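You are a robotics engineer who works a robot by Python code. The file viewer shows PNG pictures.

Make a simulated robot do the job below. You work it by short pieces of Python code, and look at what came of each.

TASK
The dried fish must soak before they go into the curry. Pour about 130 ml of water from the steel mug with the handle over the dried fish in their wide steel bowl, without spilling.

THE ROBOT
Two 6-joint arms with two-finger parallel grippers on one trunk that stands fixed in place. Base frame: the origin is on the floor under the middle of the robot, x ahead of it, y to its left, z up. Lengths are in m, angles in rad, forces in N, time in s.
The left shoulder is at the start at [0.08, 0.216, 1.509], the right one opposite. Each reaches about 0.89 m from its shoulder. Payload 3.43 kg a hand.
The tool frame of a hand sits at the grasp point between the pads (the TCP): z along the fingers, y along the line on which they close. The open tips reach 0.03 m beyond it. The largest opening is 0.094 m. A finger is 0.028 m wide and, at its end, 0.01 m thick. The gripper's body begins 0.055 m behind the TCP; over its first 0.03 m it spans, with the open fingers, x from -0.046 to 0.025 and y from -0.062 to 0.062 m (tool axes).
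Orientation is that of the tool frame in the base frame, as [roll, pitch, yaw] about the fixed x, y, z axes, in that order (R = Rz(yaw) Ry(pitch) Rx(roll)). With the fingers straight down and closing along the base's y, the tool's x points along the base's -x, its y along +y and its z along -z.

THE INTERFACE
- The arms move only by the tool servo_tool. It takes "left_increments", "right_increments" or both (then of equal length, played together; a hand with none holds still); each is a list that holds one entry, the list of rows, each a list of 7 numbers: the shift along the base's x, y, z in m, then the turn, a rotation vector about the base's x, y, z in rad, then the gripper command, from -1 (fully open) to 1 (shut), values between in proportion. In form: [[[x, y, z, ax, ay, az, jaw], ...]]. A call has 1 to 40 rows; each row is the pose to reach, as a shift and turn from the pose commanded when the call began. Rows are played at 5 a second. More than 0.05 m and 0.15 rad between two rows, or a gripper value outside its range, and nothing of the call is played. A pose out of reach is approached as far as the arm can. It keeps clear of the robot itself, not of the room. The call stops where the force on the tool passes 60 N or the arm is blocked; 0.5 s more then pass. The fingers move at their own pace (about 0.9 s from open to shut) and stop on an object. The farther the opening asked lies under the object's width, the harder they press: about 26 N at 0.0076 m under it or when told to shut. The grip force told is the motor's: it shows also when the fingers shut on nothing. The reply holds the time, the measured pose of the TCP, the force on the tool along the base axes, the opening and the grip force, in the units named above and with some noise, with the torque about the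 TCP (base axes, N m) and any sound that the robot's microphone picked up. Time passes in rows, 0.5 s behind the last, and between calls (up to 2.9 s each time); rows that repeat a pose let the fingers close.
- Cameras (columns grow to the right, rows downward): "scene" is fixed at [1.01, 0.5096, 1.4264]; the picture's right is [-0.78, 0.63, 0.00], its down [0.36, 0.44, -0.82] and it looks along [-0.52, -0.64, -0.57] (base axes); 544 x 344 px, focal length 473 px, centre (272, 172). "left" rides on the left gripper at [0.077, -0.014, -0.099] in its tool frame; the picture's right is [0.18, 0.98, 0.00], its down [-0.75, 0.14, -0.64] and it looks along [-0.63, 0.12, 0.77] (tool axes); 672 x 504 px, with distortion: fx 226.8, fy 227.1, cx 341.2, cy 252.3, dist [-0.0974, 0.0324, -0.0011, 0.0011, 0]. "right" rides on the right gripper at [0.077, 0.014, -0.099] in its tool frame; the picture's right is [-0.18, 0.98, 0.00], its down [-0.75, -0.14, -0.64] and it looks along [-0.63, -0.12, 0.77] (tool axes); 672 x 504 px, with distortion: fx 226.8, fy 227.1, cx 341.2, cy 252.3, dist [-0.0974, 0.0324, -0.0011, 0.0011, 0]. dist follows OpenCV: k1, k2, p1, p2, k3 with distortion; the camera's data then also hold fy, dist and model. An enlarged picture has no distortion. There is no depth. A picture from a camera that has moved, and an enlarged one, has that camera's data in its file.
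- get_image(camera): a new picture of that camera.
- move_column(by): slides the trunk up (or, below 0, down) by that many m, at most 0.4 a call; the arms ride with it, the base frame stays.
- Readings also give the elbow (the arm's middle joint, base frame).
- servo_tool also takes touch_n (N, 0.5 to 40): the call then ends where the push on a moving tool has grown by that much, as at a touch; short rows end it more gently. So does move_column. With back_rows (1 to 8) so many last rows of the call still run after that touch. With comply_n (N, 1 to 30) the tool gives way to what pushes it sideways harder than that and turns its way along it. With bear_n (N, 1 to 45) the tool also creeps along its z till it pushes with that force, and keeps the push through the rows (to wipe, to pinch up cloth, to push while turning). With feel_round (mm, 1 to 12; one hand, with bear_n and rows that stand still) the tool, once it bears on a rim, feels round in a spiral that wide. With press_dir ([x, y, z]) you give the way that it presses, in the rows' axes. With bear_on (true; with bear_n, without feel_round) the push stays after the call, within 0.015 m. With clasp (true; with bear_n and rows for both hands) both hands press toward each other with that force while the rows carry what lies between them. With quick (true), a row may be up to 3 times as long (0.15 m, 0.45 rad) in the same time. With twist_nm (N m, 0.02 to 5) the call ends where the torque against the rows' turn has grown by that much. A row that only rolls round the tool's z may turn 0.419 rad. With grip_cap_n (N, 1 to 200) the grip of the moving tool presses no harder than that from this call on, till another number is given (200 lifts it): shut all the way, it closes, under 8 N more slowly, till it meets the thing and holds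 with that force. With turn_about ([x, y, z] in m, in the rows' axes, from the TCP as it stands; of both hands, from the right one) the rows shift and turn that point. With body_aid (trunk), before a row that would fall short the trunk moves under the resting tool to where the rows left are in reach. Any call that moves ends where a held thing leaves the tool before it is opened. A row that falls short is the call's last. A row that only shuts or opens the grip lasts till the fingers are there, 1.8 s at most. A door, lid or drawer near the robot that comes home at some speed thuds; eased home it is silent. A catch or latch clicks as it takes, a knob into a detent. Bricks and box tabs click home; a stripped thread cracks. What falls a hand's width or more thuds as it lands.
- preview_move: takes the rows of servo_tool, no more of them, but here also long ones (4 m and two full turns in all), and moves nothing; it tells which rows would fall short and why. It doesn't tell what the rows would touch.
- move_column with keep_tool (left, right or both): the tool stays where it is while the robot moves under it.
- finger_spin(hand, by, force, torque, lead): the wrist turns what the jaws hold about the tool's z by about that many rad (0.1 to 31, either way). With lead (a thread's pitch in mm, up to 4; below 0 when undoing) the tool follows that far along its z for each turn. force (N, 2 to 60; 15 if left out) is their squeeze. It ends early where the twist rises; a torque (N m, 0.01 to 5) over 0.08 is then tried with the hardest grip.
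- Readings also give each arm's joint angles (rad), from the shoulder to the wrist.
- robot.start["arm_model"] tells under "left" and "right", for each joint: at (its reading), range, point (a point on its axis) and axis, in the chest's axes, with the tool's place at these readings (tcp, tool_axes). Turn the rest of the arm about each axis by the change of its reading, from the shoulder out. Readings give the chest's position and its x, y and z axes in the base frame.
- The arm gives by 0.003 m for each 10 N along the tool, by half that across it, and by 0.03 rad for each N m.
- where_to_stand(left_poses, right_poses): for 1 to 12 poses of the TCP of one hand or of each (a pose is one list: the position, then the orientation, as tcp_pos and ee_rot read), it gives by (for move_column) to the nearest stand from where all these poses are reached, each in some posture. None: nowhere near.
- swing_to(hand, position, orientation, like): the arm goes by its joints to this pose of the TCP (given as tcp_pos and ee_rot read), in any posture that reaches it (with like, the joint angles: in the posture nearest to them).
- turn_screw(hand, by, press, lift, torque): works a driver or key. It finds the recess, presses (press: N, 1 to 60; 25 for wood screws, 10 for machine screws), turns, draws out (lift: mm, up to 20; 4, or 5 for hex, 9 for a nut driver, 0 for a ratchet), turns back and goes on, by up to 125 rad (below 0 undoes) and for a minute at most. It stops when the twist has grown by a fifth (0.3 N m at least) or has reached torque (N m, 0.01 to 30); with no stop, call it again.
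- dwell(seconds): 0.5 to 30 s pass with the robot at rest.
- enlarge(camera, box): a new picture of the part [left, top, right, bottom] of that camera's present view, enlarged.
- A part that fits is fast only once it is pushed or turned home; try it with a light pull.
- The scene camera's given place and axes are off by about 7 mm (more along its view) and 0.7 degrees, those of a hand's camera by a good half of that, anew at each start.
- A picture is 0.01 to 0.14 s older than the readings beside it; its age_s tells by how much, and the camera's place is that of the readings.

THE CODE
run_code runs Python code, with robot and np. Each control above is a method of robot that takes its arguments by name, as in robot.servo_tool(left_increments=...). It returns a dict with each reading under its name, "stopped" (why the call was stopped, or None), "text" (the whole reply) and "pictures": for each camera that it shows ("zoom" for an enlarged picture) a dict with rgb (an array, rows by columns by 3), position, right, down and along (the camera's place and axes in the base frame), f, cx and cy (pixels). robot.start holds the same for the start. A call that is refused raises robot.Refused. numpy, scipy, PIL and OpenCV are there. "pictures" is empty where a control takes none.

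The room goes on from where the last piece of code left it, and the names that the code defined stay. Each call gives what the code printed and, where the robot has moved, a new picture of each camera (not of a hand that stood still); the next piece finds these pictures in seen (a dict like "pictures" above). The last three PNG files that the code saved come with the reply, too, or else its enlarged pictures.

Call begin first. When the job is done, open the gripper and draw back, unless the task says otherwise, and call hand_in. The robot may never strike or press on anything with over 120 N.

Request:
begin()

```text
The code runs in /workdir/runs/start0.
t: 0.0
left_tcp_pos: [0.628, 0.1181, 1.1379]
left_ee_rot: [-3.141, 0.0, 3.14]
left_contact_force: [0.0, 0.8, -0.3]
left_moment: [0.0, 0.01, 0.0]
left_gripper_width: 0.094
left_gripper_force: 0.0
left_joint angles: [-0.176, 0.66, 0.0, 1.34, 0.0, -2.0, 0.176]
left_elbow: [0.3241, 0.175, 1.2468]
right_tcp_pos: [0.5177, -0.3749, 1.0782]
right_ee_rot: [-3.139, 0.005, 3.142]
right_contact_force: [0.1, 0.6, 1.0]
right_moment: [-0.03, -0.01, -0.03]
right_gripper_width: 0.0938
right_gripper_force: 0.0
right_joint angles: [0.349, 0.358, 0.0, 1.656, 0.0, -2.011, -0.349]
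right_elbow: [0.2306, -0.2722, 1.1809]
trunk travel left (down, up): [-0.84, 0.0]
chest position: [0.0008, 0.0003, 1.5078]
chest axes: [[1.0, 0.0, -0.0003], [0.0, 1.0, 0.0001], [0.0003, -0.0001, 1.0]]
at 0 s; pictures: scene, right, left
```

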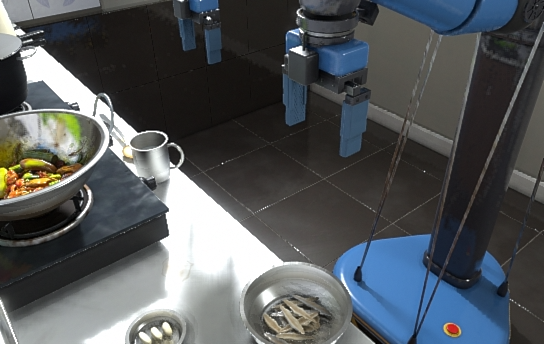

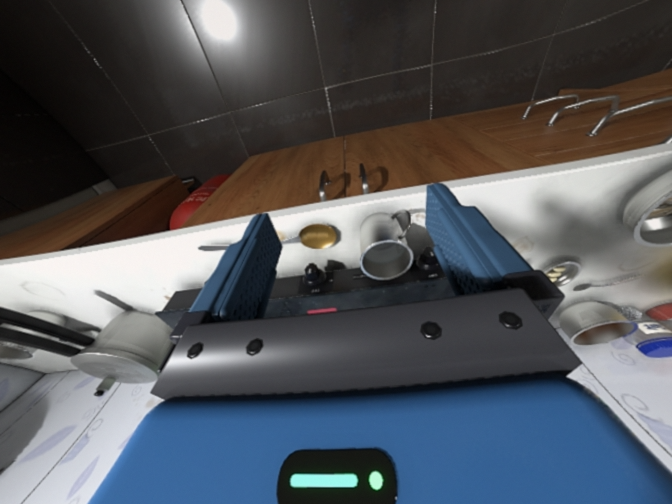

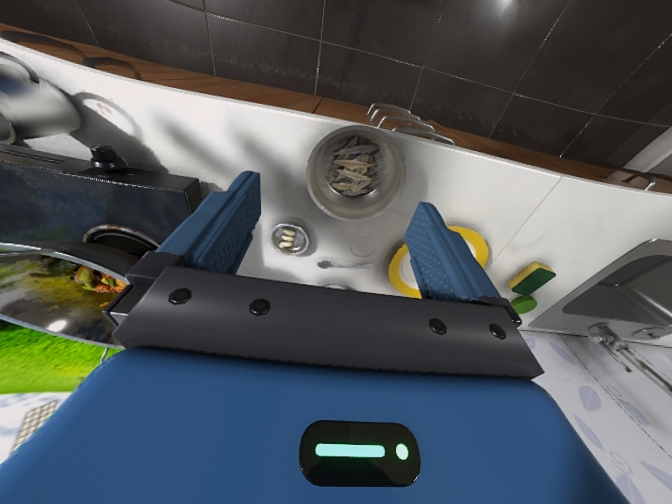

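```python
import json
s=robot.start
print(s.keys())
for k,p in s['pictures'].items():
    print(k,{a:(b if a!='rgb' else b.shape) for a,b in p.items()})
print(s['arm_model'])
r=robot.enlarge(camera='scene',box=[100,100,220,200])
r=robot.enlarge(camera='scene',box=[220,240,380,344])
r=robot.enlarge(camera='right',box=[330,180,450,300])
```

```text
dict_keys(['stopped', 'text', 't', 'left_tcp_pos', 'left_ee_rot', 'left_contact_force', 'left_moment', 'left_gripper_width', 'left_gripper_force', 'left_joint angles', 'left_elbow', 'right_tcp_pos', 'right_ee_rot', 'right_contact_force', 'right_moment', 'right_gripper_width', 'right_gripper_force', 'right_joint angles', 'right_elbow', 'trunk travel left (down, up)', 'chest position', 'chest axes', 'pictures', 'arm_model'])
scene {'position': array([1.01  , 0.5096, 1.4264]), 'right': array([-0.7766,  0.6299,  0.    ]), 'down': array([ 0.358 ,  0.4413, -0.8229]), 'along': array([-0.5184, -0.6391, -0.5682]), 'f': 472.6, 'cx': 272.0, 'cy': 172.0, 'age_s': 0.032, 'rgb': (344, 544, 3)}
right {'position': array([ 0.4408, -0.3597,  1.1797]), 'right': array([0.1844, 0.9829, 0.001 ]), 'down': array([ 0.7506, -0.1415,  0.6454]), 'along': array([ 0.6344, -0.1182, -0.7638]), 'f': 226.8, 'cx': 341.2, 'cy': 252.3, 'fy': 227.1, 'dist': array([-0.0974,  0.0324, -0.0011,  0.0011,  0.    ]), 'model': 'radial', 'age_s': 0.013, 'rgb': (504, 672, 3)}
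left {'position': array([0.5493, 0.1029, 1.2356]), 'right': array([-1.846e-01,  9.828e-01, -1.000e-04]), 'down': array([0.7535, 0.1415, 0.6421]), 'along': array([ 0.631 ,  0.1185, -0.7667]), 'f': 226.8, 'cx': 341.2, 'cy': 252.3, 'fy': 227.1, 'dist': array([-0.0974,  0.0324, -0.0011,  0.0011,  0.    ]), 'model': 'radial', 'age_s': 0.031, 'rgb': (504, 672, 3)}
{'left': {'at': [-0.17575, 0.65939, 0.0, 1.34129, 0.0, -2.0005, 0.17575], 'range': [[-1.8675, 1.8675], [-1.15192, 2.16421], [0.0, 0.0], [0.03491, 2.56563], [-2.86234, 2.86234], [-2.00713, 2.00713], [-3.00197, 3.00197]], 'point': [[0.0795, 0.2157, 0.1021], [0.0796, 0.2157, 0.0002], [0.1452, 0.2041, -0.0857], [0.3271, 0.1718, -0.2635], [0.4332, 0.1529, -0.2548], [0.6264, 0.1186, -0.1647], [0.6265, 0.1186, -0.2347]], 'axis': [[-0.0003, 0.0001, 1.0], [-0.1749, -0.9846, 0.0], [0.0, 0.0, 0.0], [-0.1749, -0.9846, 0.0], [-0.8949, 0.1589, -0.4169], [-0.1748, -0.9846, 0.0], [-0.0004, 0.0, 1.0]], 'slides': [False, False, False, False, False, False, False], 'tcp': [0.6265, 0.1186, -0.3697], 'tool_axes': [[-1.0, 0.0, -0.0004], [0.0, 1.0, 0.0], [0.0004, 0.0, -1.0]]}, 'right': {'at': [0.34819, 0.35797, 0.0, 1.65562, -0.00017, -2.0101, -0.34819], 'range': [[-1.8675, 1.8675], [-1.15192, 2.16421], [0.0, 0.0], [0.03491, 2.56563], [-2.86234, 2.86234], [-2.00713, 2.00713], [-3.00197, 3.00197]], 'point': [[0.0795, -0.2155, 0.1021], [0.0796, -0.2155, 0.0002], [0.1154, -0.2285, -0.1016], [0.2316, -0.2707, -0.3262], [0.3328, -0.3075, -0.3161], [0.5162, -0.374, -0.2235], [0.5165, -0.3741, -0.2935]], 'axis': [[0.0003, -0.0001, -1.0], [-0.3412, -0.94, 0.0], [0.0, 0.0, 0.0], [-0.3412, -0.94, 0.0], [0.8492, -0.3083, 0.4287], [-0.3413, -0.94, 0.0], [0.0036, -0.0013, -1.0]], 'slides': [False, False, False, False, False, False, False], 'tcp': [0.5169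, -0.3743, -0.4285], 'tool_axes': [[-1.0, 0.0001, -0.0036], [0.0001, 1.0, -0.0013], [0.0036, -0.0013, -1.0]]}}
at 0 s; pictures: 002_zoom.png, 003_zoom.png, 004_zoom.png
```

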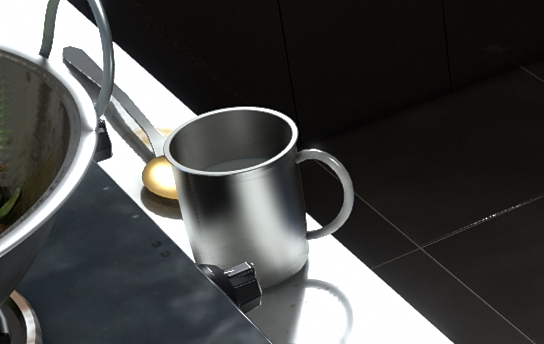

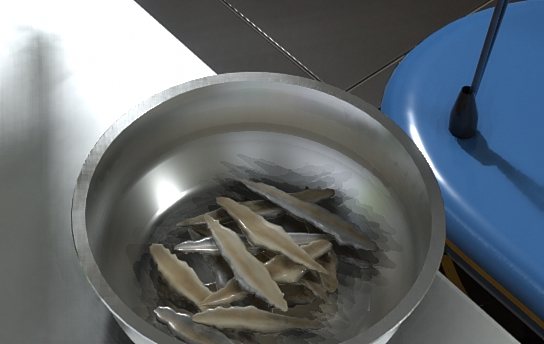

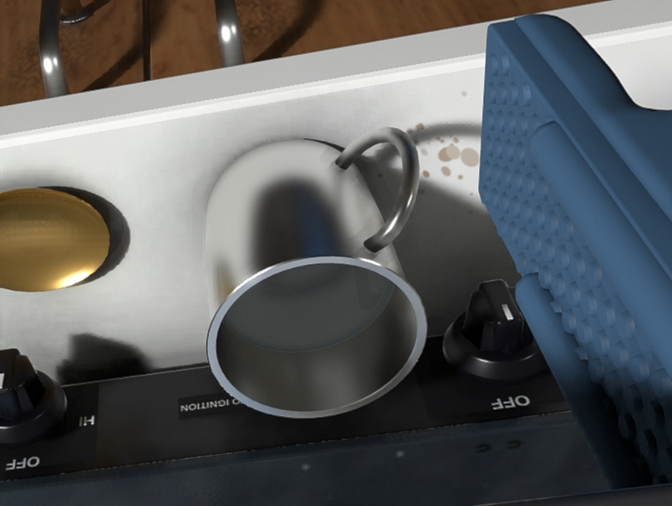

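```python
import cv2, os
from PIL import Image
from scipy.spatial.transform import Rotation as Rot
from scipy.optimize import least_squares
print(os.listdir('.'))
def Rcam(p): return np.stack([p['right'],p['down'],p['along']],1)
def ray(p,uv):
    uv=np.array(uv,float).reshape(-1,2)
    K=np.array([[p['f'],0,p['cx']],[0,p.get('fy',p['f']),p['cy']],[0,0,1]])
    d=np.array(p.get('dist',np.zeros(5)),float)
    n=cv2.undistortPointsIter(uv.reshape(-1,1,2),K,d,None,None,(3,100,1e-9)).reshape(-1,2)
    v=np.c_[n,np.ones(len(n))]@Rcam(p).T
    return v/np.linalg.norm(v,axis=1,keepdims=True)
def proj(p,X):
    X=np.array(X,float).reshape(-1,3)
    c=(X-p['position'])@Rcam(p)
    K=np.array([[p['f'],0,p['cx']],[0,p.get('fy',p['f']),p['cy']],[0,0,1]])
    d=np.array(p.get('dist',np.zeros(5)),float)
    return cv2.projectPoints(c,np.zeros(3),np.zeros(3),K,d)[0].reshape(-1,2)
def onz(p,uv,z):
    v=ray(p,uv); t=(z-p['position'][2])/v[:,2]
    return p['position']+v*t[:,None]
def tri(obs):
    A=np.zeros((3,3));b=np.zeros(3)
    for p,uv in obs:
        v=ray(p,uv)[0];M=np.eye(3)-np.outer(v,v);A+=M;b+=M@p['position']
    X=np.linalg.solve(A,b)
    return X,[float(np.linalg.norm(np.cross(X-p['position'],ray(p,uv)[0]))) for p,uv in obs]
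def zoom(cam,box):
    return robot.enlarge(camera=cam,box=box)['pictures']['zoom']
def save(p,name,scale=1,pts=None):
    im=p['rgb'].copy()
    if scale!=1: im=cv2.resize(im,None,fx=scale,fy=scale,interpolation=cv2.INTER_CUBIC)
    if pts is not None:
        for X in pts:
            for u in proj(p,X):
                cv2.circle(im,(int(round((u[0]+.5)*scale-.5)),int(round((u[1]+.5)*scale-.5))),1,(255,0,0),-1)
    Image.fromarray(im).save(name)
P0=robot.start['pictures']
zs_m=zoom('scene',[120,115,200,190]); zr_m=zoom('right',[345,200,425,290]); zl_b=zoom('left',[295,115,415,230])
for z in (zs_m,zr_m,zl_b): print({a:(b if a!='rgb' else b.shape) for a,b in z.items()})
print(tri([(P0['scene'],(149,139)),(P0['right'],(386,260))]))
print(tri([(P0['scene'],(296,303)),(P0['left'],(355,172))]))
print(tri([(P0['scene'],(157,334)),(P0['left'],(288,238))]))
```

```text
['now.json', '.link', '.new', '.mark', '.shown', 'printed.txt', 'pics']
{'position': array([1.01  , 0.5096, 1.4264]), 'right': array([-0.7766,  0.6299,  0.    ]), 'down': array([ 0.358 ,  0.4413, -0.8229]), 'along': array([-0.5184, -0.6391, -0.5682]), 'f': 2167.5, 'cx': 785.7, 'cy': 261.4, 'age_s': 0.032, 'rgb': (344, 544, 3)}
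{'position': array([ 0.4408, -0.3597,  1.1797]), 'right': array([0.1844, 0.9829, 0.001 ]), 'down': array([ 0.7506, -0.1415,  0.6454]), 'along': array([ 0.6344, -0.1182, -0.7638]), 'f': 1255.4, 'cx': 89.8, 'cy': 293.9, 'age_s': 0.013, 'rgb': (506, 672, 3)}
{'position': array([0.5493, 0.1029, 1.2356]), 'right': array([-1.846e-01,  9.828e-01, -1.000e-04]), 'down': array([0.7535, 0.1415, 0.6421]), 'along': array([ 0.631 ,  0.1185, -0.7667]), 'f': 953.1, 'cx': 275.7, 'cy': 599.0, 'age_s': 0.031, 'rgb': (506, 672, 3)}
(array([ 0.67426355, -0.32979935,  0.92029063]), [0.009098282379326986, 0.00909828237932711])
(array([0.68138425, 0.15578011, 0.85150177]), [0.004502625443082596, 0.004502625443082398])
(array([0.86526651, 0.04582519, 0.82149035]), [0.006896603126547425, 0.0068966031265473874])
at 0 s; pictures: 005_zoom.png, 006_zoom.png, 007_zoom.png
```

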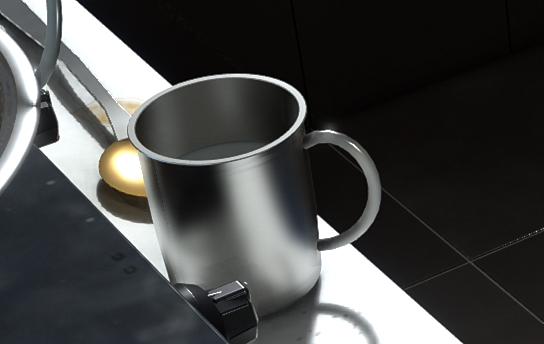

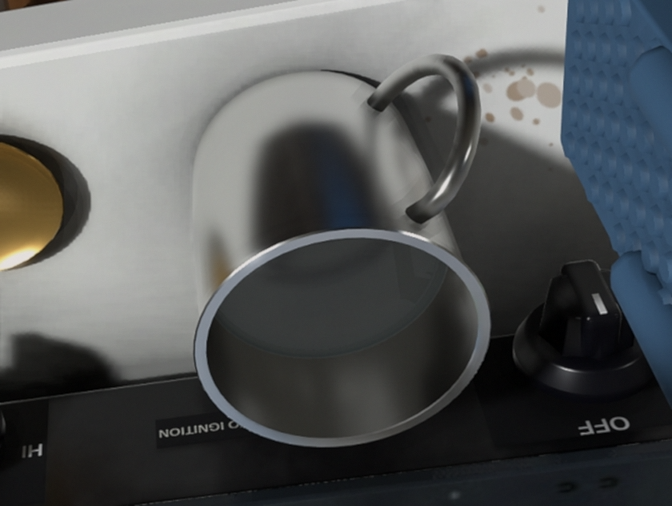

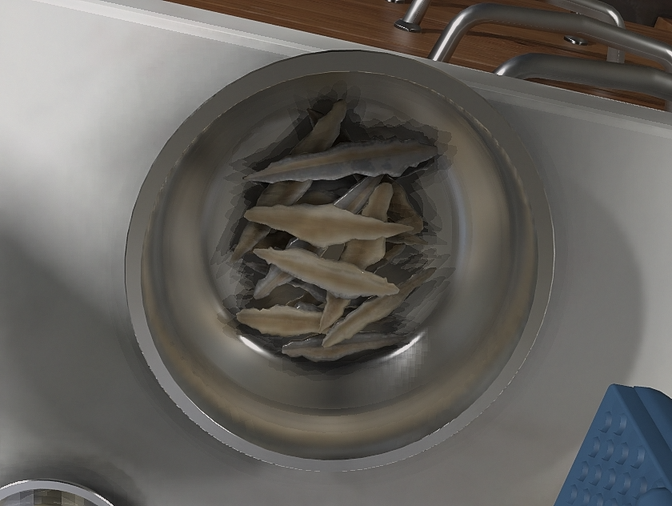

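```python
AM=robot.start['arm_model']
last=robot.start
def Rof(e): return Rot.from_euler('xyz',e).as_matrix()
def pose(h,r=None):
    r=r or last
    return np.array(r[h+'_tcp_pos']),Rof(r[h+'_ee_rot'])
def brief(r):
    print('t',r['t'],'stopped',r['stopped'])
    for h in ('left','right'):
        if h+'_tcp_pos' in r:
            print(h,r[h+'_tcp_pos'],r[h+'_ee_rot'],'F',r[h+'_contact_force'],'M',r[h+'_moment'],'w',r[h+'_gripper_width'],r[h+'_gripper_force'],'q',r[h+'_joint angles'])
def lin(d,rv=(0,0,0),jaw=-1,n=None,step=0.03,astep=0.1,smooth=True):
    d=np.array(d,float);rv=np.array(rv,float)
    k=1.5 if smooth else 1
    if n is None: n=int(max(2,np.ceil(k*np.linalg.norm(d)/step),np.ceil(k*np.linalg.norm(rv)/astep)))
    s=np.arange(1,n+1)/n
    if smooth: s=s*s*(3-2*s)
    return [list(d*a)+list(rv*a)+[jaw] for a in s]
views={'r':[zr_m],'l':[zl_b],'s':[zs_m]}
r=robot.servo_tool(right_increments=[lin([0.13,0.04,0.05],n=10)],left_increments=[lin([-0.10,0.05,-0.07],n=10)])
last=r;print(r['text'])
P1=r['pictures']
print(proj(P1['right'],[0.674,-0.33,0.92]),proj(P1['left'],[0.68,0.156,0.87]))
def zat(cam,p,X,half):
    u=proj(p,X)[0]
    H,W=p['rgb'].shape[:2]
    hx=half;hy=half*H/W
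    return zoom(cam,[float(max(0,u[0]-hx)),float(max(0,u[1]-hy)),float(min(W,u[0]+hx)),float(min(H,u[1]+hy))])
zr1=zat('right',P1['right'],[0.674,-0.33,0.90],60)
zl1=zat('left',P1['left'],[0.68,0.156,0.86],85)
```

```text
t: 2.4
left_tcp_pos: [0.526, 0.1692, 1.0689]
left_ee_rot: [-3.141, 0.0, 3.14]
left_contact_force: [0.2, -0.3, 0.6]
left_moment: [0.02, -0.01, -0.01]
left_gripper_width: 0.094
left_gripper_force: 0.1
left_joint angles: [-0.105, 0.307, 0.0, 1.695, 0.0, -2.002, 0.105]
left_elbow: [0.221, 0.1992, 1.1725]
right_tcp_pos: [0.6486, -0.3357, 1.1307]
right_ee_rot: [-3.139, 0.003, 3.142]
right_contact_force: [-0.4, -0.6, 0.2]
right_moment: [-0.03, 0.01, -0.01]
right_gripper_width: 0.0938
right_gripper_force: 0.0
right_joint angles: [0.206, 0.728, 0.0, 1.189, -0.002, -1.915, -0.206]
right_elbow: [0.3406, -0.2692, 1.2623]
left joints allow a turn about the tool's z of: [2.967, -2.793]
right joints allow a turn about the tool's z of: [3.142, -2.793]
trunk travel left (down, up): [-0.84, 0.0]
chest position: [0.0007, 0.0004, 1.5078]
chest axes: [[1.0, 0.0, -0.0002], [0.0, 1.0, 0.0], [0.0002, 0.0, 1.0]]
Traceback (most recent call last):
  File "code3", line 24, in <module>
    print(proj(P1['right'],[0.674,-0.33,0.92]),proj(P1['left'],[0.68,0.156,0.87]))
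               ~~^^^^^^^^^
KeyError: 'right'
at 2 s; pictures: scene, right, left
```

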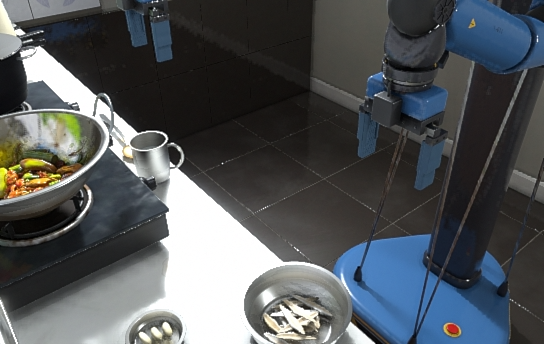

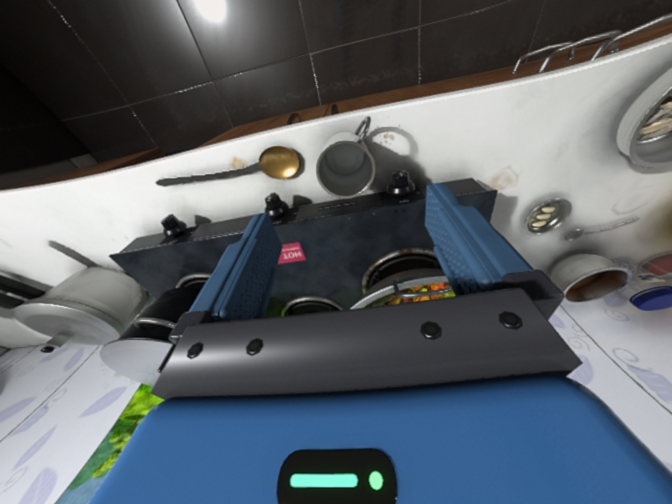

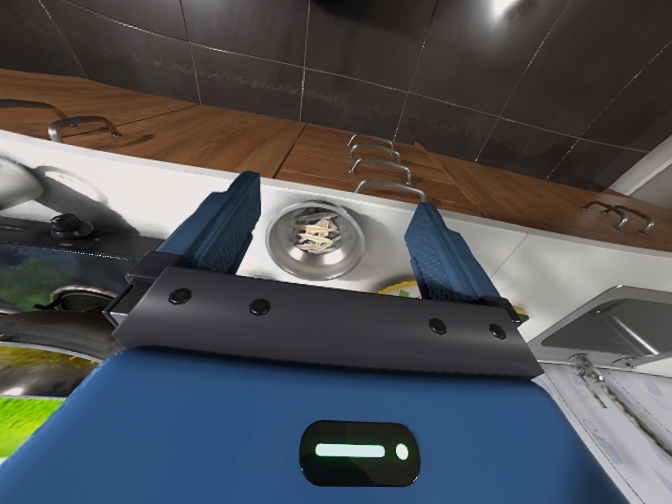

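```python
P1=dict(seen)
def zat(cam,p,X,half):
    u=proj(p,X)[0]
    H,W=p['rgb'].shape[:2]
    hx=half;hy=half*H/W
    return zoom(cam,[int(max(0,u[0]-hx)),int(max(0,u[1]-hy)),int(min(W,u[0]+hx)),int(min(H,u[1]+hy))])
zr1=zat('right',P1['right'],[0.674,-0.33,0.89],64)
zl1=zat('left',P1['left'],[0.68,0.156,0.86],75)
zs_b=zoom('scene',[225,250,370,344])
```

```text
at 2 s; pictures: 010_zoom.png, 011_zoom.png, 012_zoom.png
```

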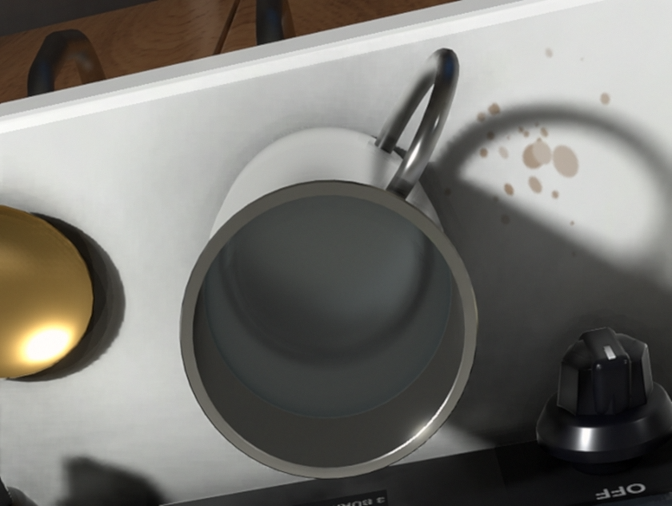

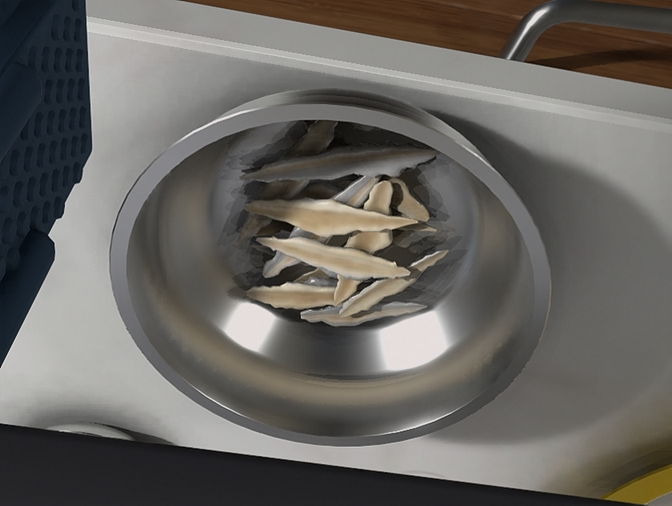

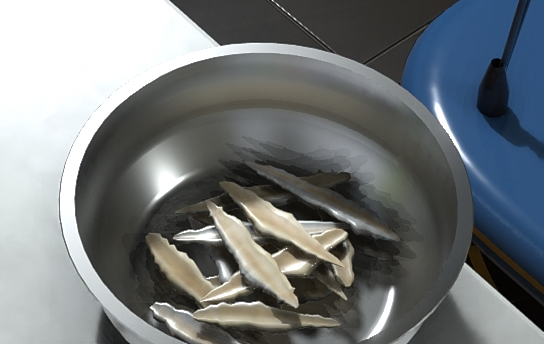

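```python
from scipy.ndimage import map_coordinates, gaussian_filter
def circ(c,r,n=90,R=np.eye(3)):
    a=np.linspace(0,2*np.pi,n,endpoint=False)
    return np.array(c)+r*(np.c_[np.cos(a),np.sin(a),0*a]@R.T)
def fitcirc(obs,x0):
    def res(x):
        o=[]
        for p,uv in obs:
            X=onz(p,uv,x[2]); o+=list(np.linalg.norm(X[:,:2]-x[:2],axis=1)-x[3])
        return np.array(o)
    s=least_squares(res,x0,loss='soft_l1',f_scale=0.0005); return s.x,np.std(res(s.x))
mo=[(zr_m,[(194,350),(491,312),(350,229),(335,447)]),(zr1,[(180,335),(478,325),(330,180),(330,478)])]
mi=[(zr_m,[(206,350),(478,315),(350,239),(335,438)]),(zr1,[(193,335),(465,325),(330,195),(330,465)])]
xo,e=fitcirc(mo,[.674,-.33,.92,.04]);print('mug outer',xo,e)
xi,e=fitcirc(mi,[.674,-.33,.92,.04]);print('mug inner',xi,e)
bo=[(zl_b,[(124,275),(554,250),(340,50),(335,471)]),(zl1,[(109,255),(551,285),(330,104),(340,445)])]
xb,e=fitcirc(bo,[.68,.156,.87,.08]);print('bowl outer',xb,e)
bi=[(zl_b,[(141,275),(538,250),(340,71),(335,459)]),(zl1,[(127,255),(535,285),(330,118),(340,436)])]
xbi,e=fitcirc(bi,[.68,.156,.87,.08]);print('bowl inner',xbi,e)
print('scene only mug',fitcirc([(zs_m,[(127,130),(228,73),(307,106),(200,166)])],[*xo]))
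def mosaic(items,name):
    ims=[]
    for p,pts in items:
        im=p['rgb'].copy()
        for X in pts:
            for u in proj(p,X): cv2.circle(im,(int(round(u[0])),int(round(u[1]))),1,(255,0,0),-1)
        ims.append(im)
    H=max(i.shape[0] for i in ims)
    ims=[np.pad(i,((0,H-i.shape[0]),(0,0),(0,0))) for i in ims]
    Image.fromarray(np.hstack(ims)).save(name)
c=[circ(xo[:3],xo[3],40),circ(xi[:3],xi[3],40)]
mosaic([(zr_m,c),(zr1,c),(zs_m,c)],'a.png')
c=[circ(xb[:3],xb[3],40),circ(xbi[:3],xbi[3],40)]
mosaic([(zl_b,c),(zl1,c),(zs_b,c)],'b.png')
# water level: far edge
for p,uv in ((zr_m,[(300,358),(220,325),(430,305)]),(zr1,[(330,417),(225,355),(440,345)])):
    for u in uv:
        zz=np.linspace(.80,xi[2],300)
        d=[np.linalg.norm(onz(p,[u],z)[0,:2]-xi[:2])-xi[3] for z in zz]
        print(u,[round(zz[i],4) for i in range(299) if d[i]*d[i+1]<0])
print('handle',tri([(zr_m,(417,213)),(zr1,(398,195))]),tri([(zr_m,(377,101)),(zr1,(385,143))]))
```

```text
mug outer [ 0.68241157 -0.33432463  0.92635008  0.04021394] 0.00027354195712383703
mug inner [ 0.68218693 -0.33427788  0.92623228  0.03666796] 0.00037589993317528814
bowl outer [0.68804675 0.15358365 0.87516028 0.08215386] 0.0006829580649891094
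bowl inner [0.68772315 0.15378853 0.8759051  0.07585691] 0.00027907410934587977
scene only mug (array([1.00998559e+00, 5.09564547e-01, 1.42637815e+00, 1.75556826e-06]), np.float64(2.492672249055692e-08))
(300, 358) [np.float64(0.892)]
(220, 325) [np.float64(0.8933)]
(430, 305) [np.float64(0.892)]
(330, 417) [np.float64(0.8916)]
(225, 355) [np.float64(0.8844)]
(440, 345) [np.float64(0.8937)]
handle (array([ 0.65387989, -0.3103193 ,  0.90916343]), [4.817586332149992e-05, 4.817586332146643e-05]) (array([ 0.65346925, -0.31085249,  0.85270225]), [0.00018898188387289578, 0.0001889818838728732])
at 2 s; pictures: a.png, b.png
```

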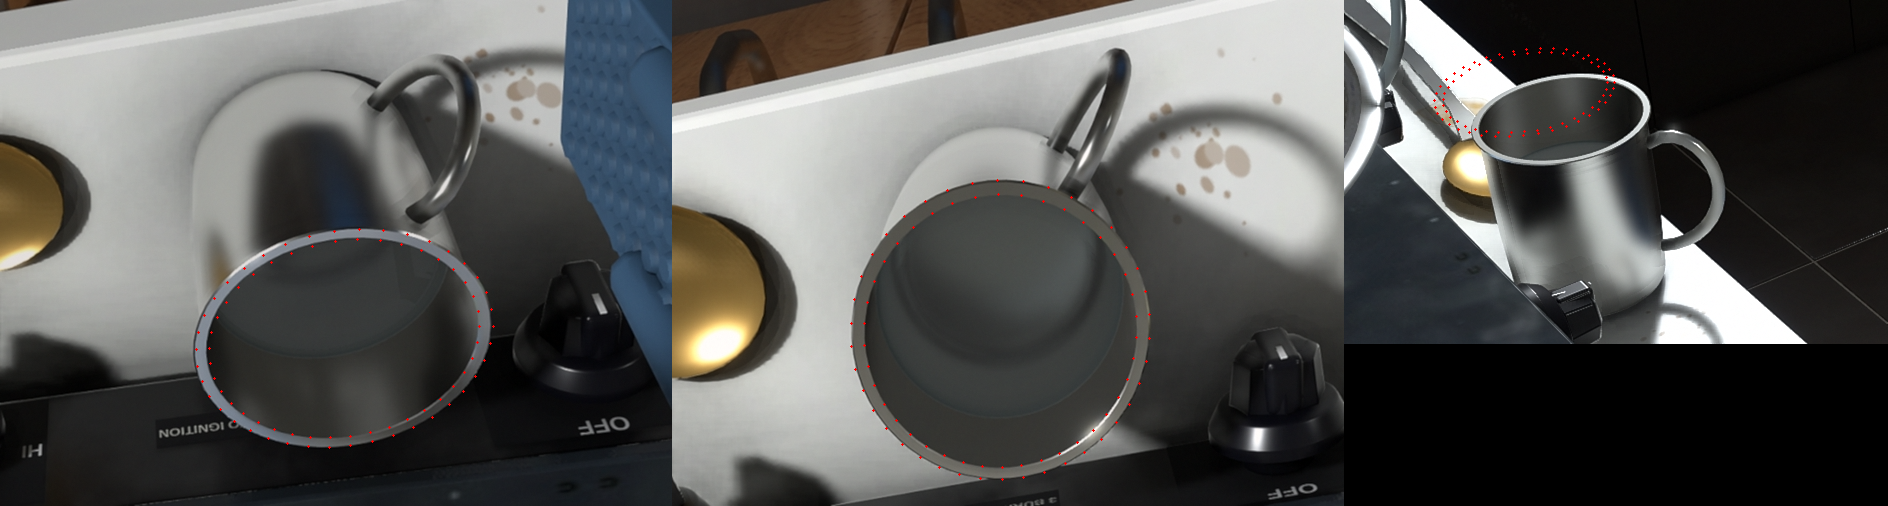

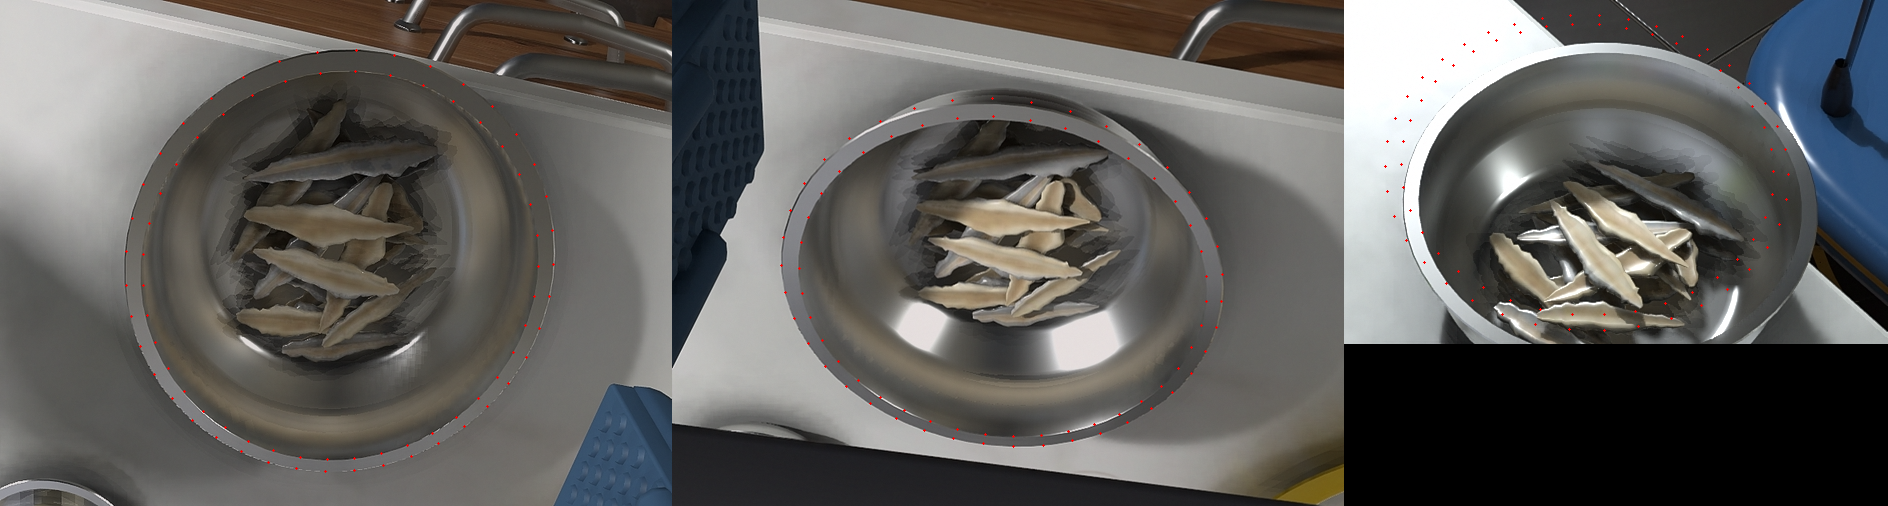

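```python
print('stain',tri([(zr_m,(548,95)),(zr1,(565,160))]),tri([(zr_m,(482,54)),(zr1,(494,108))]))
print('knob',tri([(zr_m,(600,303)),(zr1,(609,351))]))
zc=tri([(zr_m,(548,95)),(zr1,(565,160))])[0][2]
print('counter edge',onz(zr1,[(0,117),(330,42),(520,0)],zc))
print('mug base near edge',onz(zr1,[(325,127)],zc+0.003),onz(zr_m,[(310,70)],zc+0.003))
print('stove corners',tri([(P0['left'],(197,178)),(P1['right'],(497,192))]))
zw=zoom('right',[240,150,520,330])
zw2=zoom('scene',[0,60,220,260])
for i in range(3):
    r=robot.dwell(seconds=10);print(r['right_contact_force'],r['right_moment'],r['left_contact_force'],r['left_moment'])
print(r['text'])
```

```text
stain (array([ 0.67259051, -0.25491014,  0.83531441]), [0.00018563748762962762, 0.00018563748762967627]) (array([ 0.653726  , -0.27583344,  0.83545827]), [5.8668947882857086e-05, 5.8668947882917544e-05])
knob (array([ 0.71446266, -0.25243888,  0.88922413]), [2.6069004975051032e-05, 2.6069004974988446e-05])
counter edge [[ 0.62805974 -0.42681068  0.83531441]
 [ 0.62720188 -0.32264843  0.83531441]
 [ 0.62702812 -0.26607636  0.83531441]]
mug base near edge [[ 0.64872344 -0.32798554  0.83831441]] [[ 0.647821   -0.32883796  0.83831441]]
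stove corners (array([ 0.74239599, -0.10453736,  0.8978159 ]), [0.02068032584309288, 0.020680325843092796])
[0.3, 0.2, -0.1] [0.01, -0.01, -0.01] [-1.1, 0.0, 0.0] [0.01, -0.03, -0.02]
[0.2, 0.0, 0.6] [0.0, 0.01, -0.02] [0.4, -0.1, 0.1] [-0.03, -0.03, -0.02]
[0.3, -0.4, -0.1] [0.01, 0.03, -0.02] [0.2, 0.6, 0.4] [-0.03, -0.01, 0.01]
t: 32.4
left_tcp_pos: [0.5263, 0.1691, 1.069]
left_ee_rot: [-3.141, 0.0, 3.14]
left_contact_force: [0.2, 0.6, 0.4]
left_mean force: [-0.01, 0.03, 0.0]
left_moment: [-0.03, -0.01, 0.01]
left_gripper_width: 0.094
left_gripper_force: 0.1
left_joint angles: [-0.106, 0.309, 0.0, 1.695, 0.0, -2.004, 0.106]
left_elbow: [0.2248, 0.2026, 1.1754]
right_tcp_pos: [0.6483, -0.3359, 1.1305]
right_ee_rot: [-3.139, 0.005, 3.142]
right_contact_force: [0.3, -0.4, -0.1]
right_mean force: [-0.04, 0.07, 0.03]
right_moment: [0.01, 0.03, -0.02]
right_gripper_width: 0.0938
right_gripper_force: 0.0
right_joint angles: [0.206, 0.726, 0.0, 1.19, 0.0, -1.915, -0.206]
right_elbow: [0.3402, -0.2708, 1.261]
trunk travel left (down, up): [-0.84, 0.0]
chest position: [0.0008, 0.0003, 1.5078]
chest axes: [[1.0, 0.0, -0.0003], [0.0, 1.0, 0.0], [0.0003, 0.0, 1.0]]
at 32 s; pictures: scene, 013_zoom.png, 014_zoom.png
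```

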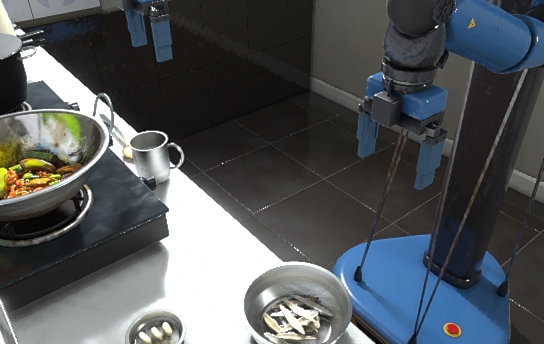

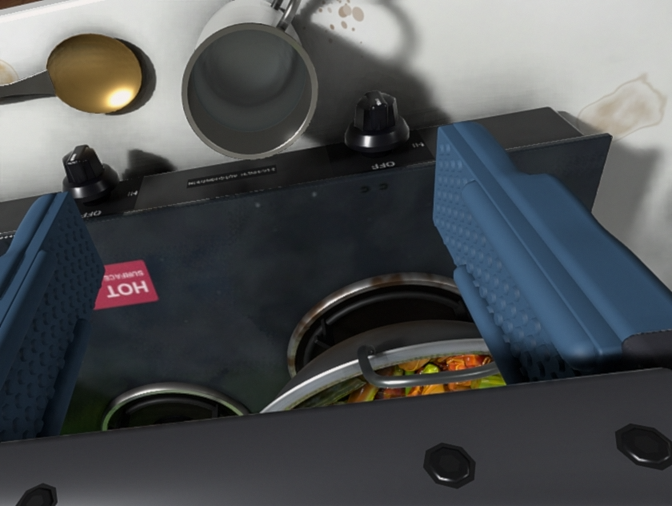

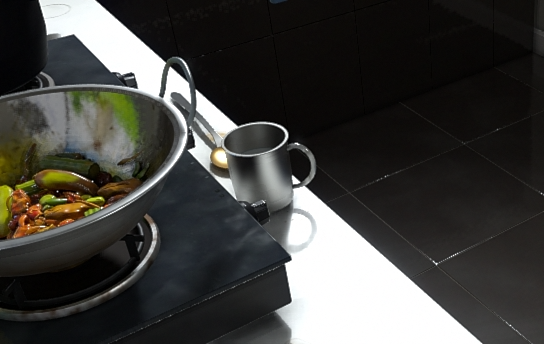

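```python
last=r
def fk(h,q,cz=1.5078):
    m=AM[h];R=np.eye(3);t=np.zeros(3);pts=[]
    for i in range(7):
        ax=np.array(m['axis'][i]);p=np.array(m['point'][i])
        pts.append(R@p+t+[0.0008,0.0003,cz])
        if np.linalg.norm(ax)<.5: continue
        Ri=Rot.from_rotvec(ax/np.linalg.norm(ax)*(q[i]-m['at'][i])).as_matrix()
        t=R@(p-Ri@p)+t;R=R@Ri
    return R@np.array(m['tcp'])+t+[0.0008,0.0003,cz],R@np.array(m['tool_axes']).T,np.array(pts)
print(fk('right',last['right_joint angles'])[:2],pose('right'))
IDX=[0,1,3,4,5,6]
def ik(h,p,R,q0,cz):
    rg=np.array(AM[h]['range'])[IDX]
    def res(x):
        q=np.zeros(7);q[IDX]=x
        a,b,_=fk(h,q,cz)
        return np.r_[a-p,0.2*Rot.from_matrix(b@R.T).as_rotvec()]
    s=least_squares(res,np.clip(np.array(q0)[IDX],rg[:,0]+1e-4,rg[:,1]-1e-4),bounds=(rg[:,0],rg[:,1]))
    q=np.zeros(7);q[IDX]=s.x
    return q,np.linalg.norm(s.fun)
def Rz(d): return Rot.from_euler('z',d,degrees=True).as_matrix()
def Rhand(phi,a):
    a=np.radians(a)
    z=np.array([np.cos(a),0,-np.sin(a)]);y=np.array([0,1.,0]);x=np.cross(y,z)
    return Rz(phi)@np.stack([x,y,z],1)
MUG=np.array([0.6823,-0.3343,0.9263]);BOWL=np.array([0.688,0.1537,0.8755]);ZC=0.8353
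PHI,A=-24,30
Rg=Rhand(PHI,A);fw=Rz(PHI)[:,0]
pg=np.r_[MUG[:2]-0.015*fw[:2],0.895]
def pourpose(theta,lip,laz,beta,pg=pg,Rg=Rg,MUG=MUG,rl=0.04):
    # mug frame = base axes at grasp, origin rim centre
    Y=Rz(laz-(PHI+beta)); l=Rz(laz)[:,0]
    T=Rot.from_rotvec(np.cross([0,0,1],l)*np.radians(theta)).as_matrix()@Y
    lip0=MUG+rl*Rz(PHI+beta)[:,0]
    return np.array(lip)+T@(pg-lip0),T@Rg,T
np.set_printoptions(precision=4,suppress=True,linewidth=160)
for cz in (1.40,1.33,1.26):
    print('cz',cz)
    q=np.array(last['right_joint angles'])
    L=[('pre',pg-0.10*Rg[:,2],Rg),('g',pg,Rg),('lift',pg+[-.04,0,.09],Rg)]
    for th,z in ((0,.99),(20,.975),(40,.95),(55,.935),(70,.92)):
        L.append((th,)+pourpose(th,[BOWL[0],BOWL[1]-.012,z],90,45)[:2])
    for n,p,R in L:
        q,e=ik('right',p,R,q,cz);pts=fk('right',q,cz)[2]
        print(n,p,q,round(e,4),'elbow',pts[3],'wrist',pts[5])
```

```text
(array([ 0.6480204 , -0.33384446,  1.12934589]), array([[-1.00000560e+00,  3.98387541e-05,  1.33030054e-03],
       [ 4.43017056e-05,  1.00000084e+00, -1.63006466e-04],
       [-1.33017666e-03, -1.63312555e-04, -1.00000643e+00]])) (array([ 0.6483, -0.3359,  1.1305]), array([[-9.99987417e-01, -3.94381832e-04,  5.00101805e-03],
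       [-4.07341307e-04,  9.99996561e-01, -2.59061375e-03],
       [-4.99997917e-03, -2.59261828e-03, -9.99984139e-01]]))
cz 1.4
pre [ 0.5895 -0.293   0.945 ] [ 0.016  -0.0267  0.      1.7464 -0.5059 -0.7764  0.5863] 0.0 elbow [ 0.1078 -0.2157  1.037 ] wrist [ 0.4273 -0.2208  1.0475]
g [ 0.6686 -0.3282  0.895 ] [ 0.0954  0.2142  0.      1.295  -0.5502 -0.5544  0.6467] 0.0 elbow [ 0.1932 -0.226   1.054 ] wrist [ 0.5064 -0.256   0.9975]
lift [ 0.6286 -0.3282  0.985 ] [ 0.1052  0.0958  0.      1.7305 -0.3684 -0.836   0.414 ] 0.0 elbow [ 0.1516 -0.2228  1.043 ] wrist [ 0.4664 -0.256   1.0875]
0 [0.6774 0.0911 0.9587] [-0.3664  0.4348  0.      1.1705  0.5894 -0.6869 -0.6963] 0.0 elbow [ 0.2543 -0.1485  1.0872] wrist [ 0.5518 -0.0344  1.0612]
20 [0.6774 0.0834 0.9629] [-0.4293  0.4755  0.      1.2335  0.1451 -0.8964 -0.5321] 0.0 elbow [ 0.2612 -0.1325  1.095 ] wrist [0.5518 0.0006 1.1022]
40 [0.6774 0.0828 0.9586] [-0.5166  0.5553  0.      1.15   -0.2016 -1.0523 -0.4854] 0.0 elbow [ 0.2739 -0.1053  1.1118] wrist [0.5518 0.0526 1.1178]
55 [0.6774 0.087  0.9585] [-0.588   0.6436  0.      1.0042 -0.4407 -1.1429 -0.4638] 0.0 elbow [ 0.286  -0.0782  1.1326] wrist [0.5518 0.099  1.1201]
70 [0.6774 0.095  0.9568] [-0.657   0.7795  0.      0.7228 -0.6765 -1.1853 -0.406 ] 0.0 elbow [ 0.303  -0.0435  1.1685] wrist [0.5518 0.1484 1.1098]
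cz 1.33
pre [ 0.5895 -0.293   0.945 ] [ 0.016   0.0007  0.      1.9379 -0.4236 -0.9723  0.4587] 0.0 elbow [ 0.1177 -0.2158  0.9679] wrist [ 0.4273 -0.2208  1.0475]
g [ 0.6686 -0.3282  0.895 ] [ 0.0954  0.2008  0.      1.5329 -0.4138 -0.754   0.4758] 0.0 elbow [ 0.1885 -0.2256  0.9825] wrist [ 0.5064 -0.256   0.9975]
lift [ 0.6286 -0.3282  0.985 ] [ 0.1052  0.1427  0.      1.8976 -0.3155 -1.0378  0.325 ] 0.0 elbow [ 0.1682 -0.2245  0.9768] wrist [ 0.4664 -0.256   1.0875]
0 [0.6774 0.0911 0.9587] [-0.3663  0.4407  0.      1.3806  0.4779 -0.8734 -0.5403] 0.0 elbow [ 0.256  -0.1479  1.0183] wrist [ 0.5518 -0.0344  1.0612]
20 [0.6774 0.0834 0.9629] [-0.4293  0.5022  0.      1.4107  0.1271 -1.0985 -0.4992] 0.0 elbow [ 0.2686 -0.1291  1.0304] wrist [0.5518 0.0006 1.1022]
40 [0.6774 0.0828 0.9586] [-0.5166  0.5822  0.      1.3248 -0.1843 -1.2503 -0.5277] 0.0 elbow [ 0.2806 -0.1015  1.0479] wrist [0.5518 0.0526 1.1178]
55 [0.6774 0.087  0.9585] [-0.588   0.6597  0.      1.1953 -0.4109 -1.3318 -0.5543] 0.0 elbow [ 0.2896 -0.0758  1.0666] wrist [0.5518 0.099  1.1201]
70 [0.6774 0.095  0.9568] [-0.657   0.7584  0.      0.9824 -0.6328 -1.3748 -0.5573] 0.0 elbow [ 0.2991 -0.0466  1.0926] wrist [0.5518 0.1484 1.1098]
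cz 1.26
pre [ 0.5895 -0.293   0.945 ] [ 0.016   0.0708  0.      2.0908 -0.3764 -1.1779  0.3601] 0.0 elbow [ 0.143  -0.2162  0.9014] wrist [ 0.4273 -0.2208  1.0475]
g [ 0.6686 -0.3282  0.895 ] [ 0.0954  0.2304  0.      1.7145 -0.3452 -0.9504  0.3721] 0.0 elbow [ 0.1987 -0.2266  0.9159] wrist [ 0.5064 -0.256   0.9975]
lift [ 0.6286 -0.3282  0.985 ] [ 0.1052  0.2294  0.      2.0244 -0.2863 -1.2418  0.2556] 0.0 elbow [ 0.1983 -0.2277  0.9158] wrist [ 0.4664 -0.256   1.0875]
0 [0.6774 0.0911 0.9587] [-0.3663  0.4876  0.      1.5296  0.4185 -1.0501 -0.4369] 0.0 elbow [ 0.2695 -0.1427  0.9574] wrist [ 0.5518 -0.0344  1.0612]
20 [0.6774 0.0834 0.9629] [-0.4293  0.5657  0.      1.5329  0.118  -1.2827 -0.4748] 0.0 elbow [ 0.2855 -0.1214  0.9741] wrist [0.5518 0.0006 1.1022]
40 [0.6774 0.0828 0.9586] [-0.5166  0.6461  0.      1.441  -0.1767 -1.4274 -0.5608] 0.0 elbow [ 0.2958 -0.0929  0.9932] wrist [0.5518 0.0526 1.1178]
55 [0.6774 0.087  0.9585] [-0.5879  0.7166  0.      1.3175 -0.3997 -1.4964 -0.6257] 0.0 elbow [ 0.3017 -0.0677  1.0113] wrist [0.5518 0.099  1.1201]
70 [0.6774 0.095  0.9568] [-0.657   0.7964  0.      1.1322 -0.6195 -1.5272 -0.6681] 0.0 elbow [ 0.3061 -0.0412  1.0333] wrist [0.5518 0.1484 1.1098]
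at 32 s; pictures: none, as the robot has not moved
```

```python
def delta(h,p,R,r=None):
    p0,R0=pose(h,r)
    return np.array(p)-p0,Rot.from_matrix(R@R0.T).as_rotvec()
CZ=1.37
pl=np.array([0.56,0.31,1.07]);Rl=Rhand(-55,62)
print('left view ik',ik('left',pl,Rl,last['left_joint angles'],CZ))
dr,rr=delta('right',[0.52,-0.27,1.04+0.138],Rg)
dl,rl_=delta('left',pl+[-0.04,0.04,0.138+0.03],Rl)
print(dr,rr,dl,rl_)
R_=lin(dr,rr,n=20);L_=lin(dl,rl_,n=20)
print(robot.preview_move(right_increments=[R_],left_increments=[L_])['text'])
```

```text
left view ik (array([ 0.3932,  0.426 ,  0.    ,  1.8579,  0.5736, -2.0071, -1.015 ]), np.float64(0.021310616133330407))
[-0.1283  0.0659  0.0475] [-0.2156 -1.0268 -0.3791] [-0.0063  0.1809  0.169 ] [-0.2342 -0.4503 -0.9384]
left hand would fall short: row 5, 6, 7, 8, 9, 10, 11, 12, 13, 14, 15, 16, 17, 18, 19, 20 (row 5: joint 5 at its end (1 is at the shoulder); short by 0.008 m and 0.017 rad; no clear posture reaches the last pose from here; it does with the tool turned by [-0.052, -0.244, 0.087] rad about the base axes; with body_aid the robot looks for a place from which the rows are in reach)
at 32 s; pictures: scene
```

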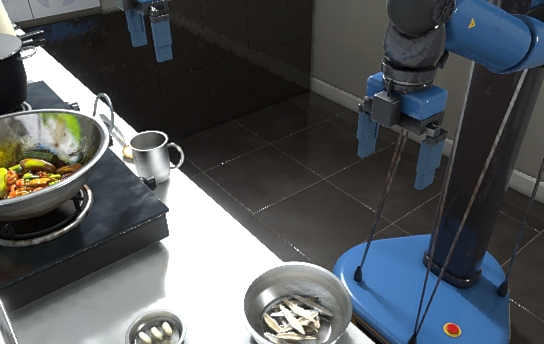

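```python
def campose(h,p,R):
    s=-1 if h=='left' else 1
    c=dict(P0[h]);c.pop('rgb')
    p0,R0=pose(h,robot.start)
    c['position']=p+R@R0.T@(P0[h]['position']-p0)
    for k in('right','down','along'): c[k]=R@R0.T@P0[h][k]
    return c
for pl,phi,a in (([0.60,0.30,1.07],-50,45),([0.62,0.31,1.06],-55,45),([0.64,0.31,1.06],-60,48),([0.66,0.31,1.06],-70,45),([0.60,0.32,1.05],-55,40)):
    pl=np.array(pl);Rl=Rhand(phi,a)
    q,e=ik('left',pl,Rl,last['left_joint angles'],CZ)
    c=campose('left',pl,Rl)
    print(pl,phi,a,q,round(e,4),c['position'],proj(c,[[.688,.14,.95],[.688,.154,.86],[.688,.09,1.0]]).round().tolist())
```

```text
[0.6  0.3  1.07] -50 45 [ 0.4287  0.4458  0.      1.7498  0.7839 -1.8351 -0.9439] 0.0 [0.5081 0.3856 1.0834] [[311.0, 172.0], [327.0, 111.0], [285.0, 211.0]]
[0.62 0.31 1.06] -55 45 [ 0.4359  0.5191  0.      1.59    0.8044 -1.8307 -1.0651] 0.0 [0.5359 0.4033 1.0734] [[305.0, 178.0], [321.0, 116.0], [282.0, 217.0]]
[0.64 0.31 1.06] -60 48 [ 0.4087  0.6099  0.      1.4547  0.7662 -1.8597 -1.1493] 0.0 [0.5648 0.4096 1.08  ] [[303.0, 184.0], [318.0, 122.0], [282.0, 224.0]]
[0.66 0.31 1.06] -70 45 [ 0.4096  0.7269  0.      1.2158  0.8317 -1.8723 -1.3414] 0.0 [0.6029 0.4219 1.0734] [[312.0, 177.0], [326.0, 111.0], [296.0, 219.0]]
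[0.6  0.32 1.05] -55 40 [ 0.4962  0.4548  0.      1.6197  0.8988 -1.8066 -1.1079] 0.0 [0.5155 0.4139 1.0525] [[313.0, 178.0], [329.0, 115.0], [291.0, 214.0]]
at 32 s; pictures: none, as the robot has not moved
```

```python
PL=np.array([0.64,0.32,1.06]);RL=Rhand(-60,48)
dl,rl_=delta('left',PL+[0,0,0.138],RL)
R_=lin(dr,rr,n=24);L_=lin(dl,rl_,n=24)
pv=robot.preview_move(right_increments=[R_],left_increments=[L_])['text'];print(pv)
if 'short' not in pv:
    last=robot.servo_tool(right_increments=[R_],left_increments=[L_]);brief(last)
    if not last['stopped']:
        last=robot.move_column(by=-0.138);print(last['text'])
```

```text
every row is in reach
t 37.8 stopped None
left [0.6403, 0.3207, 1.1982] [3.141, 0.733, 2.092] F [-0.7, 0.4, -0.2] M [0.02, 0.01, 0.02] w 0.094 0.1 q [0.426, 0.621, 0.0, 1.433, 0.77, -1.862, -1.169]
right [0.5194, -0.2692, 1.178] [-3.137, 1.041, 2.732] F [-0.9, -0.8, -0.4] M [-0.03, -0.01, -0.03] w 0.0938 0.0 q [-0.065, -0.131, 0.0, 2.262, -0.445, -1.183, 0.435]
t: 40.1
left_tcp_pos: [0.6411, 0.3197, 1.0608]
left_ee_rot: [3.139, 0.733, 2.092]
left_contact_force: [0.2, -0.1, 0.0]
left_moment: [0.0, 0.01, 0.03]
left_gripper_width: 0.094
left_gripper_force: 0.2
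left_joint angles: [0.426, 0.621, 0.0, 1.431, 0.768, -1.861, -1.171]
left_elbow: [0.2998, 0.3139, 1.0973]
right_tcp_pos: [0.5198, -0.2694, 1.0399]
right_ee_rot: [-3.137, 1.041, 2.732]
right_contact_force: [-0.1, 0.3, -0.2]
right_moment: [0.0, 0.02, -0.03]
right_gripper_width: 0.0938
right_gripper_force: 0.0
right_joint angles: [-0.065, -0.129, 0.0, 2.258, -0.447, -1.18, 0.435]
right_elbow: [0.068, -0.2146, 1.0066]
trunk travel left (down, up): [-0.702, 0.138]
chest position: [-0.0003, 0.0002, 1.3719]
chest axes: [[1.0, 0.0, -0.0001], [0.0, 1.0, 0.0], [0.0001, 0.0, 1.0]]
at 40 s; pictures: scene, right, left
```

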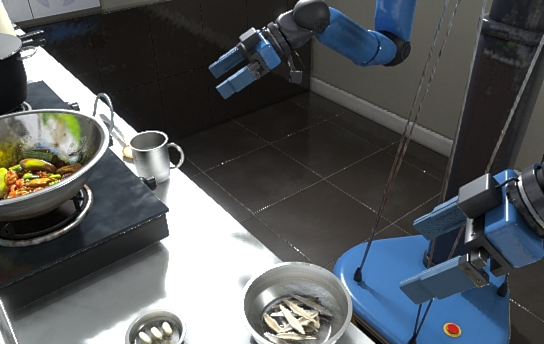

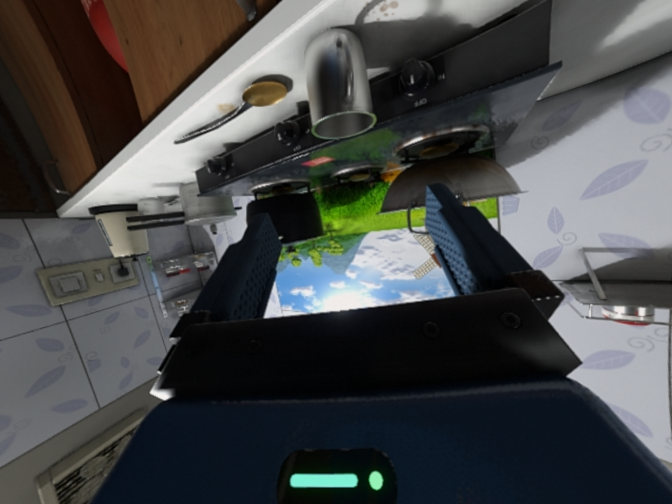

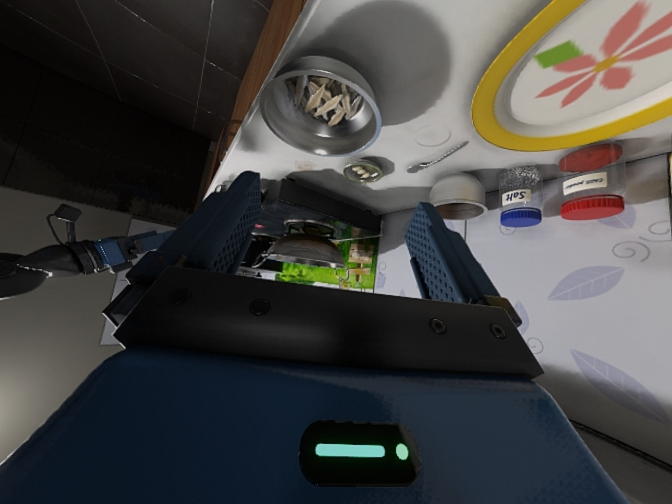

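```python
P2=dict(seen)
zr2=zat('right',P2['right'],[0.682,-0.334,0.885],90)
zl2=zat('left',P2['left'],[0.688,0.154,0.87],85)
def go(h,p,R,jaw=-1,n=None,**kw):
    global last
    d,rv=delta(h,p,R)
    last=robot.servo_tool(**{h+'_increments':[lin(d,rv,jaw,n)]},**kw);return last
go('right',pg-0.11*Rg[:,2],Rg,n=12);brief(last)
p3=robot.get_image(camera='right')['pictures']['right']
zr3=zat('right',p3,[0.682,-0.334,0.88],110)
mugpts=lambda M,r=0.0402:[circ(M,r,40),circ([M[0],M[1],0.88],r,40),circ([M[0],M[1],ZC+.005],r,40)]
mosaic([(zr2,mugpts(MUG)),(zr3,mugpts(MUG))],'a.png')
mosaic([(zl2,[circ(BOWL,.082,40),circ(BOWL,.076,40)])],'b.png')
```

```text
t 42.9 stopped None
left [0.6408, 0.3209, 1.0594] [3.141, 0.733, 2.092] F [-0.8, -0.2, -0.6] M [-0.01, -0.01, -0.03] w 0.094 0.0 q [0.426, 0.621, 0.0, 1.431, 0.768, -1.861, -1.171]
right [0.5811, -0.2884, 0.9509] [3.135, 1.051, 2.712] F [-0.8, -0.1, -0.1] M [-0.01, 0.02, 0.0] w 0.0938 0.0 q [0.002, -0.042, 0.0, 1.869, -0.48, -0.876, 0.545]
at 43 s; pictures: scene, right, a.png, b.png
```

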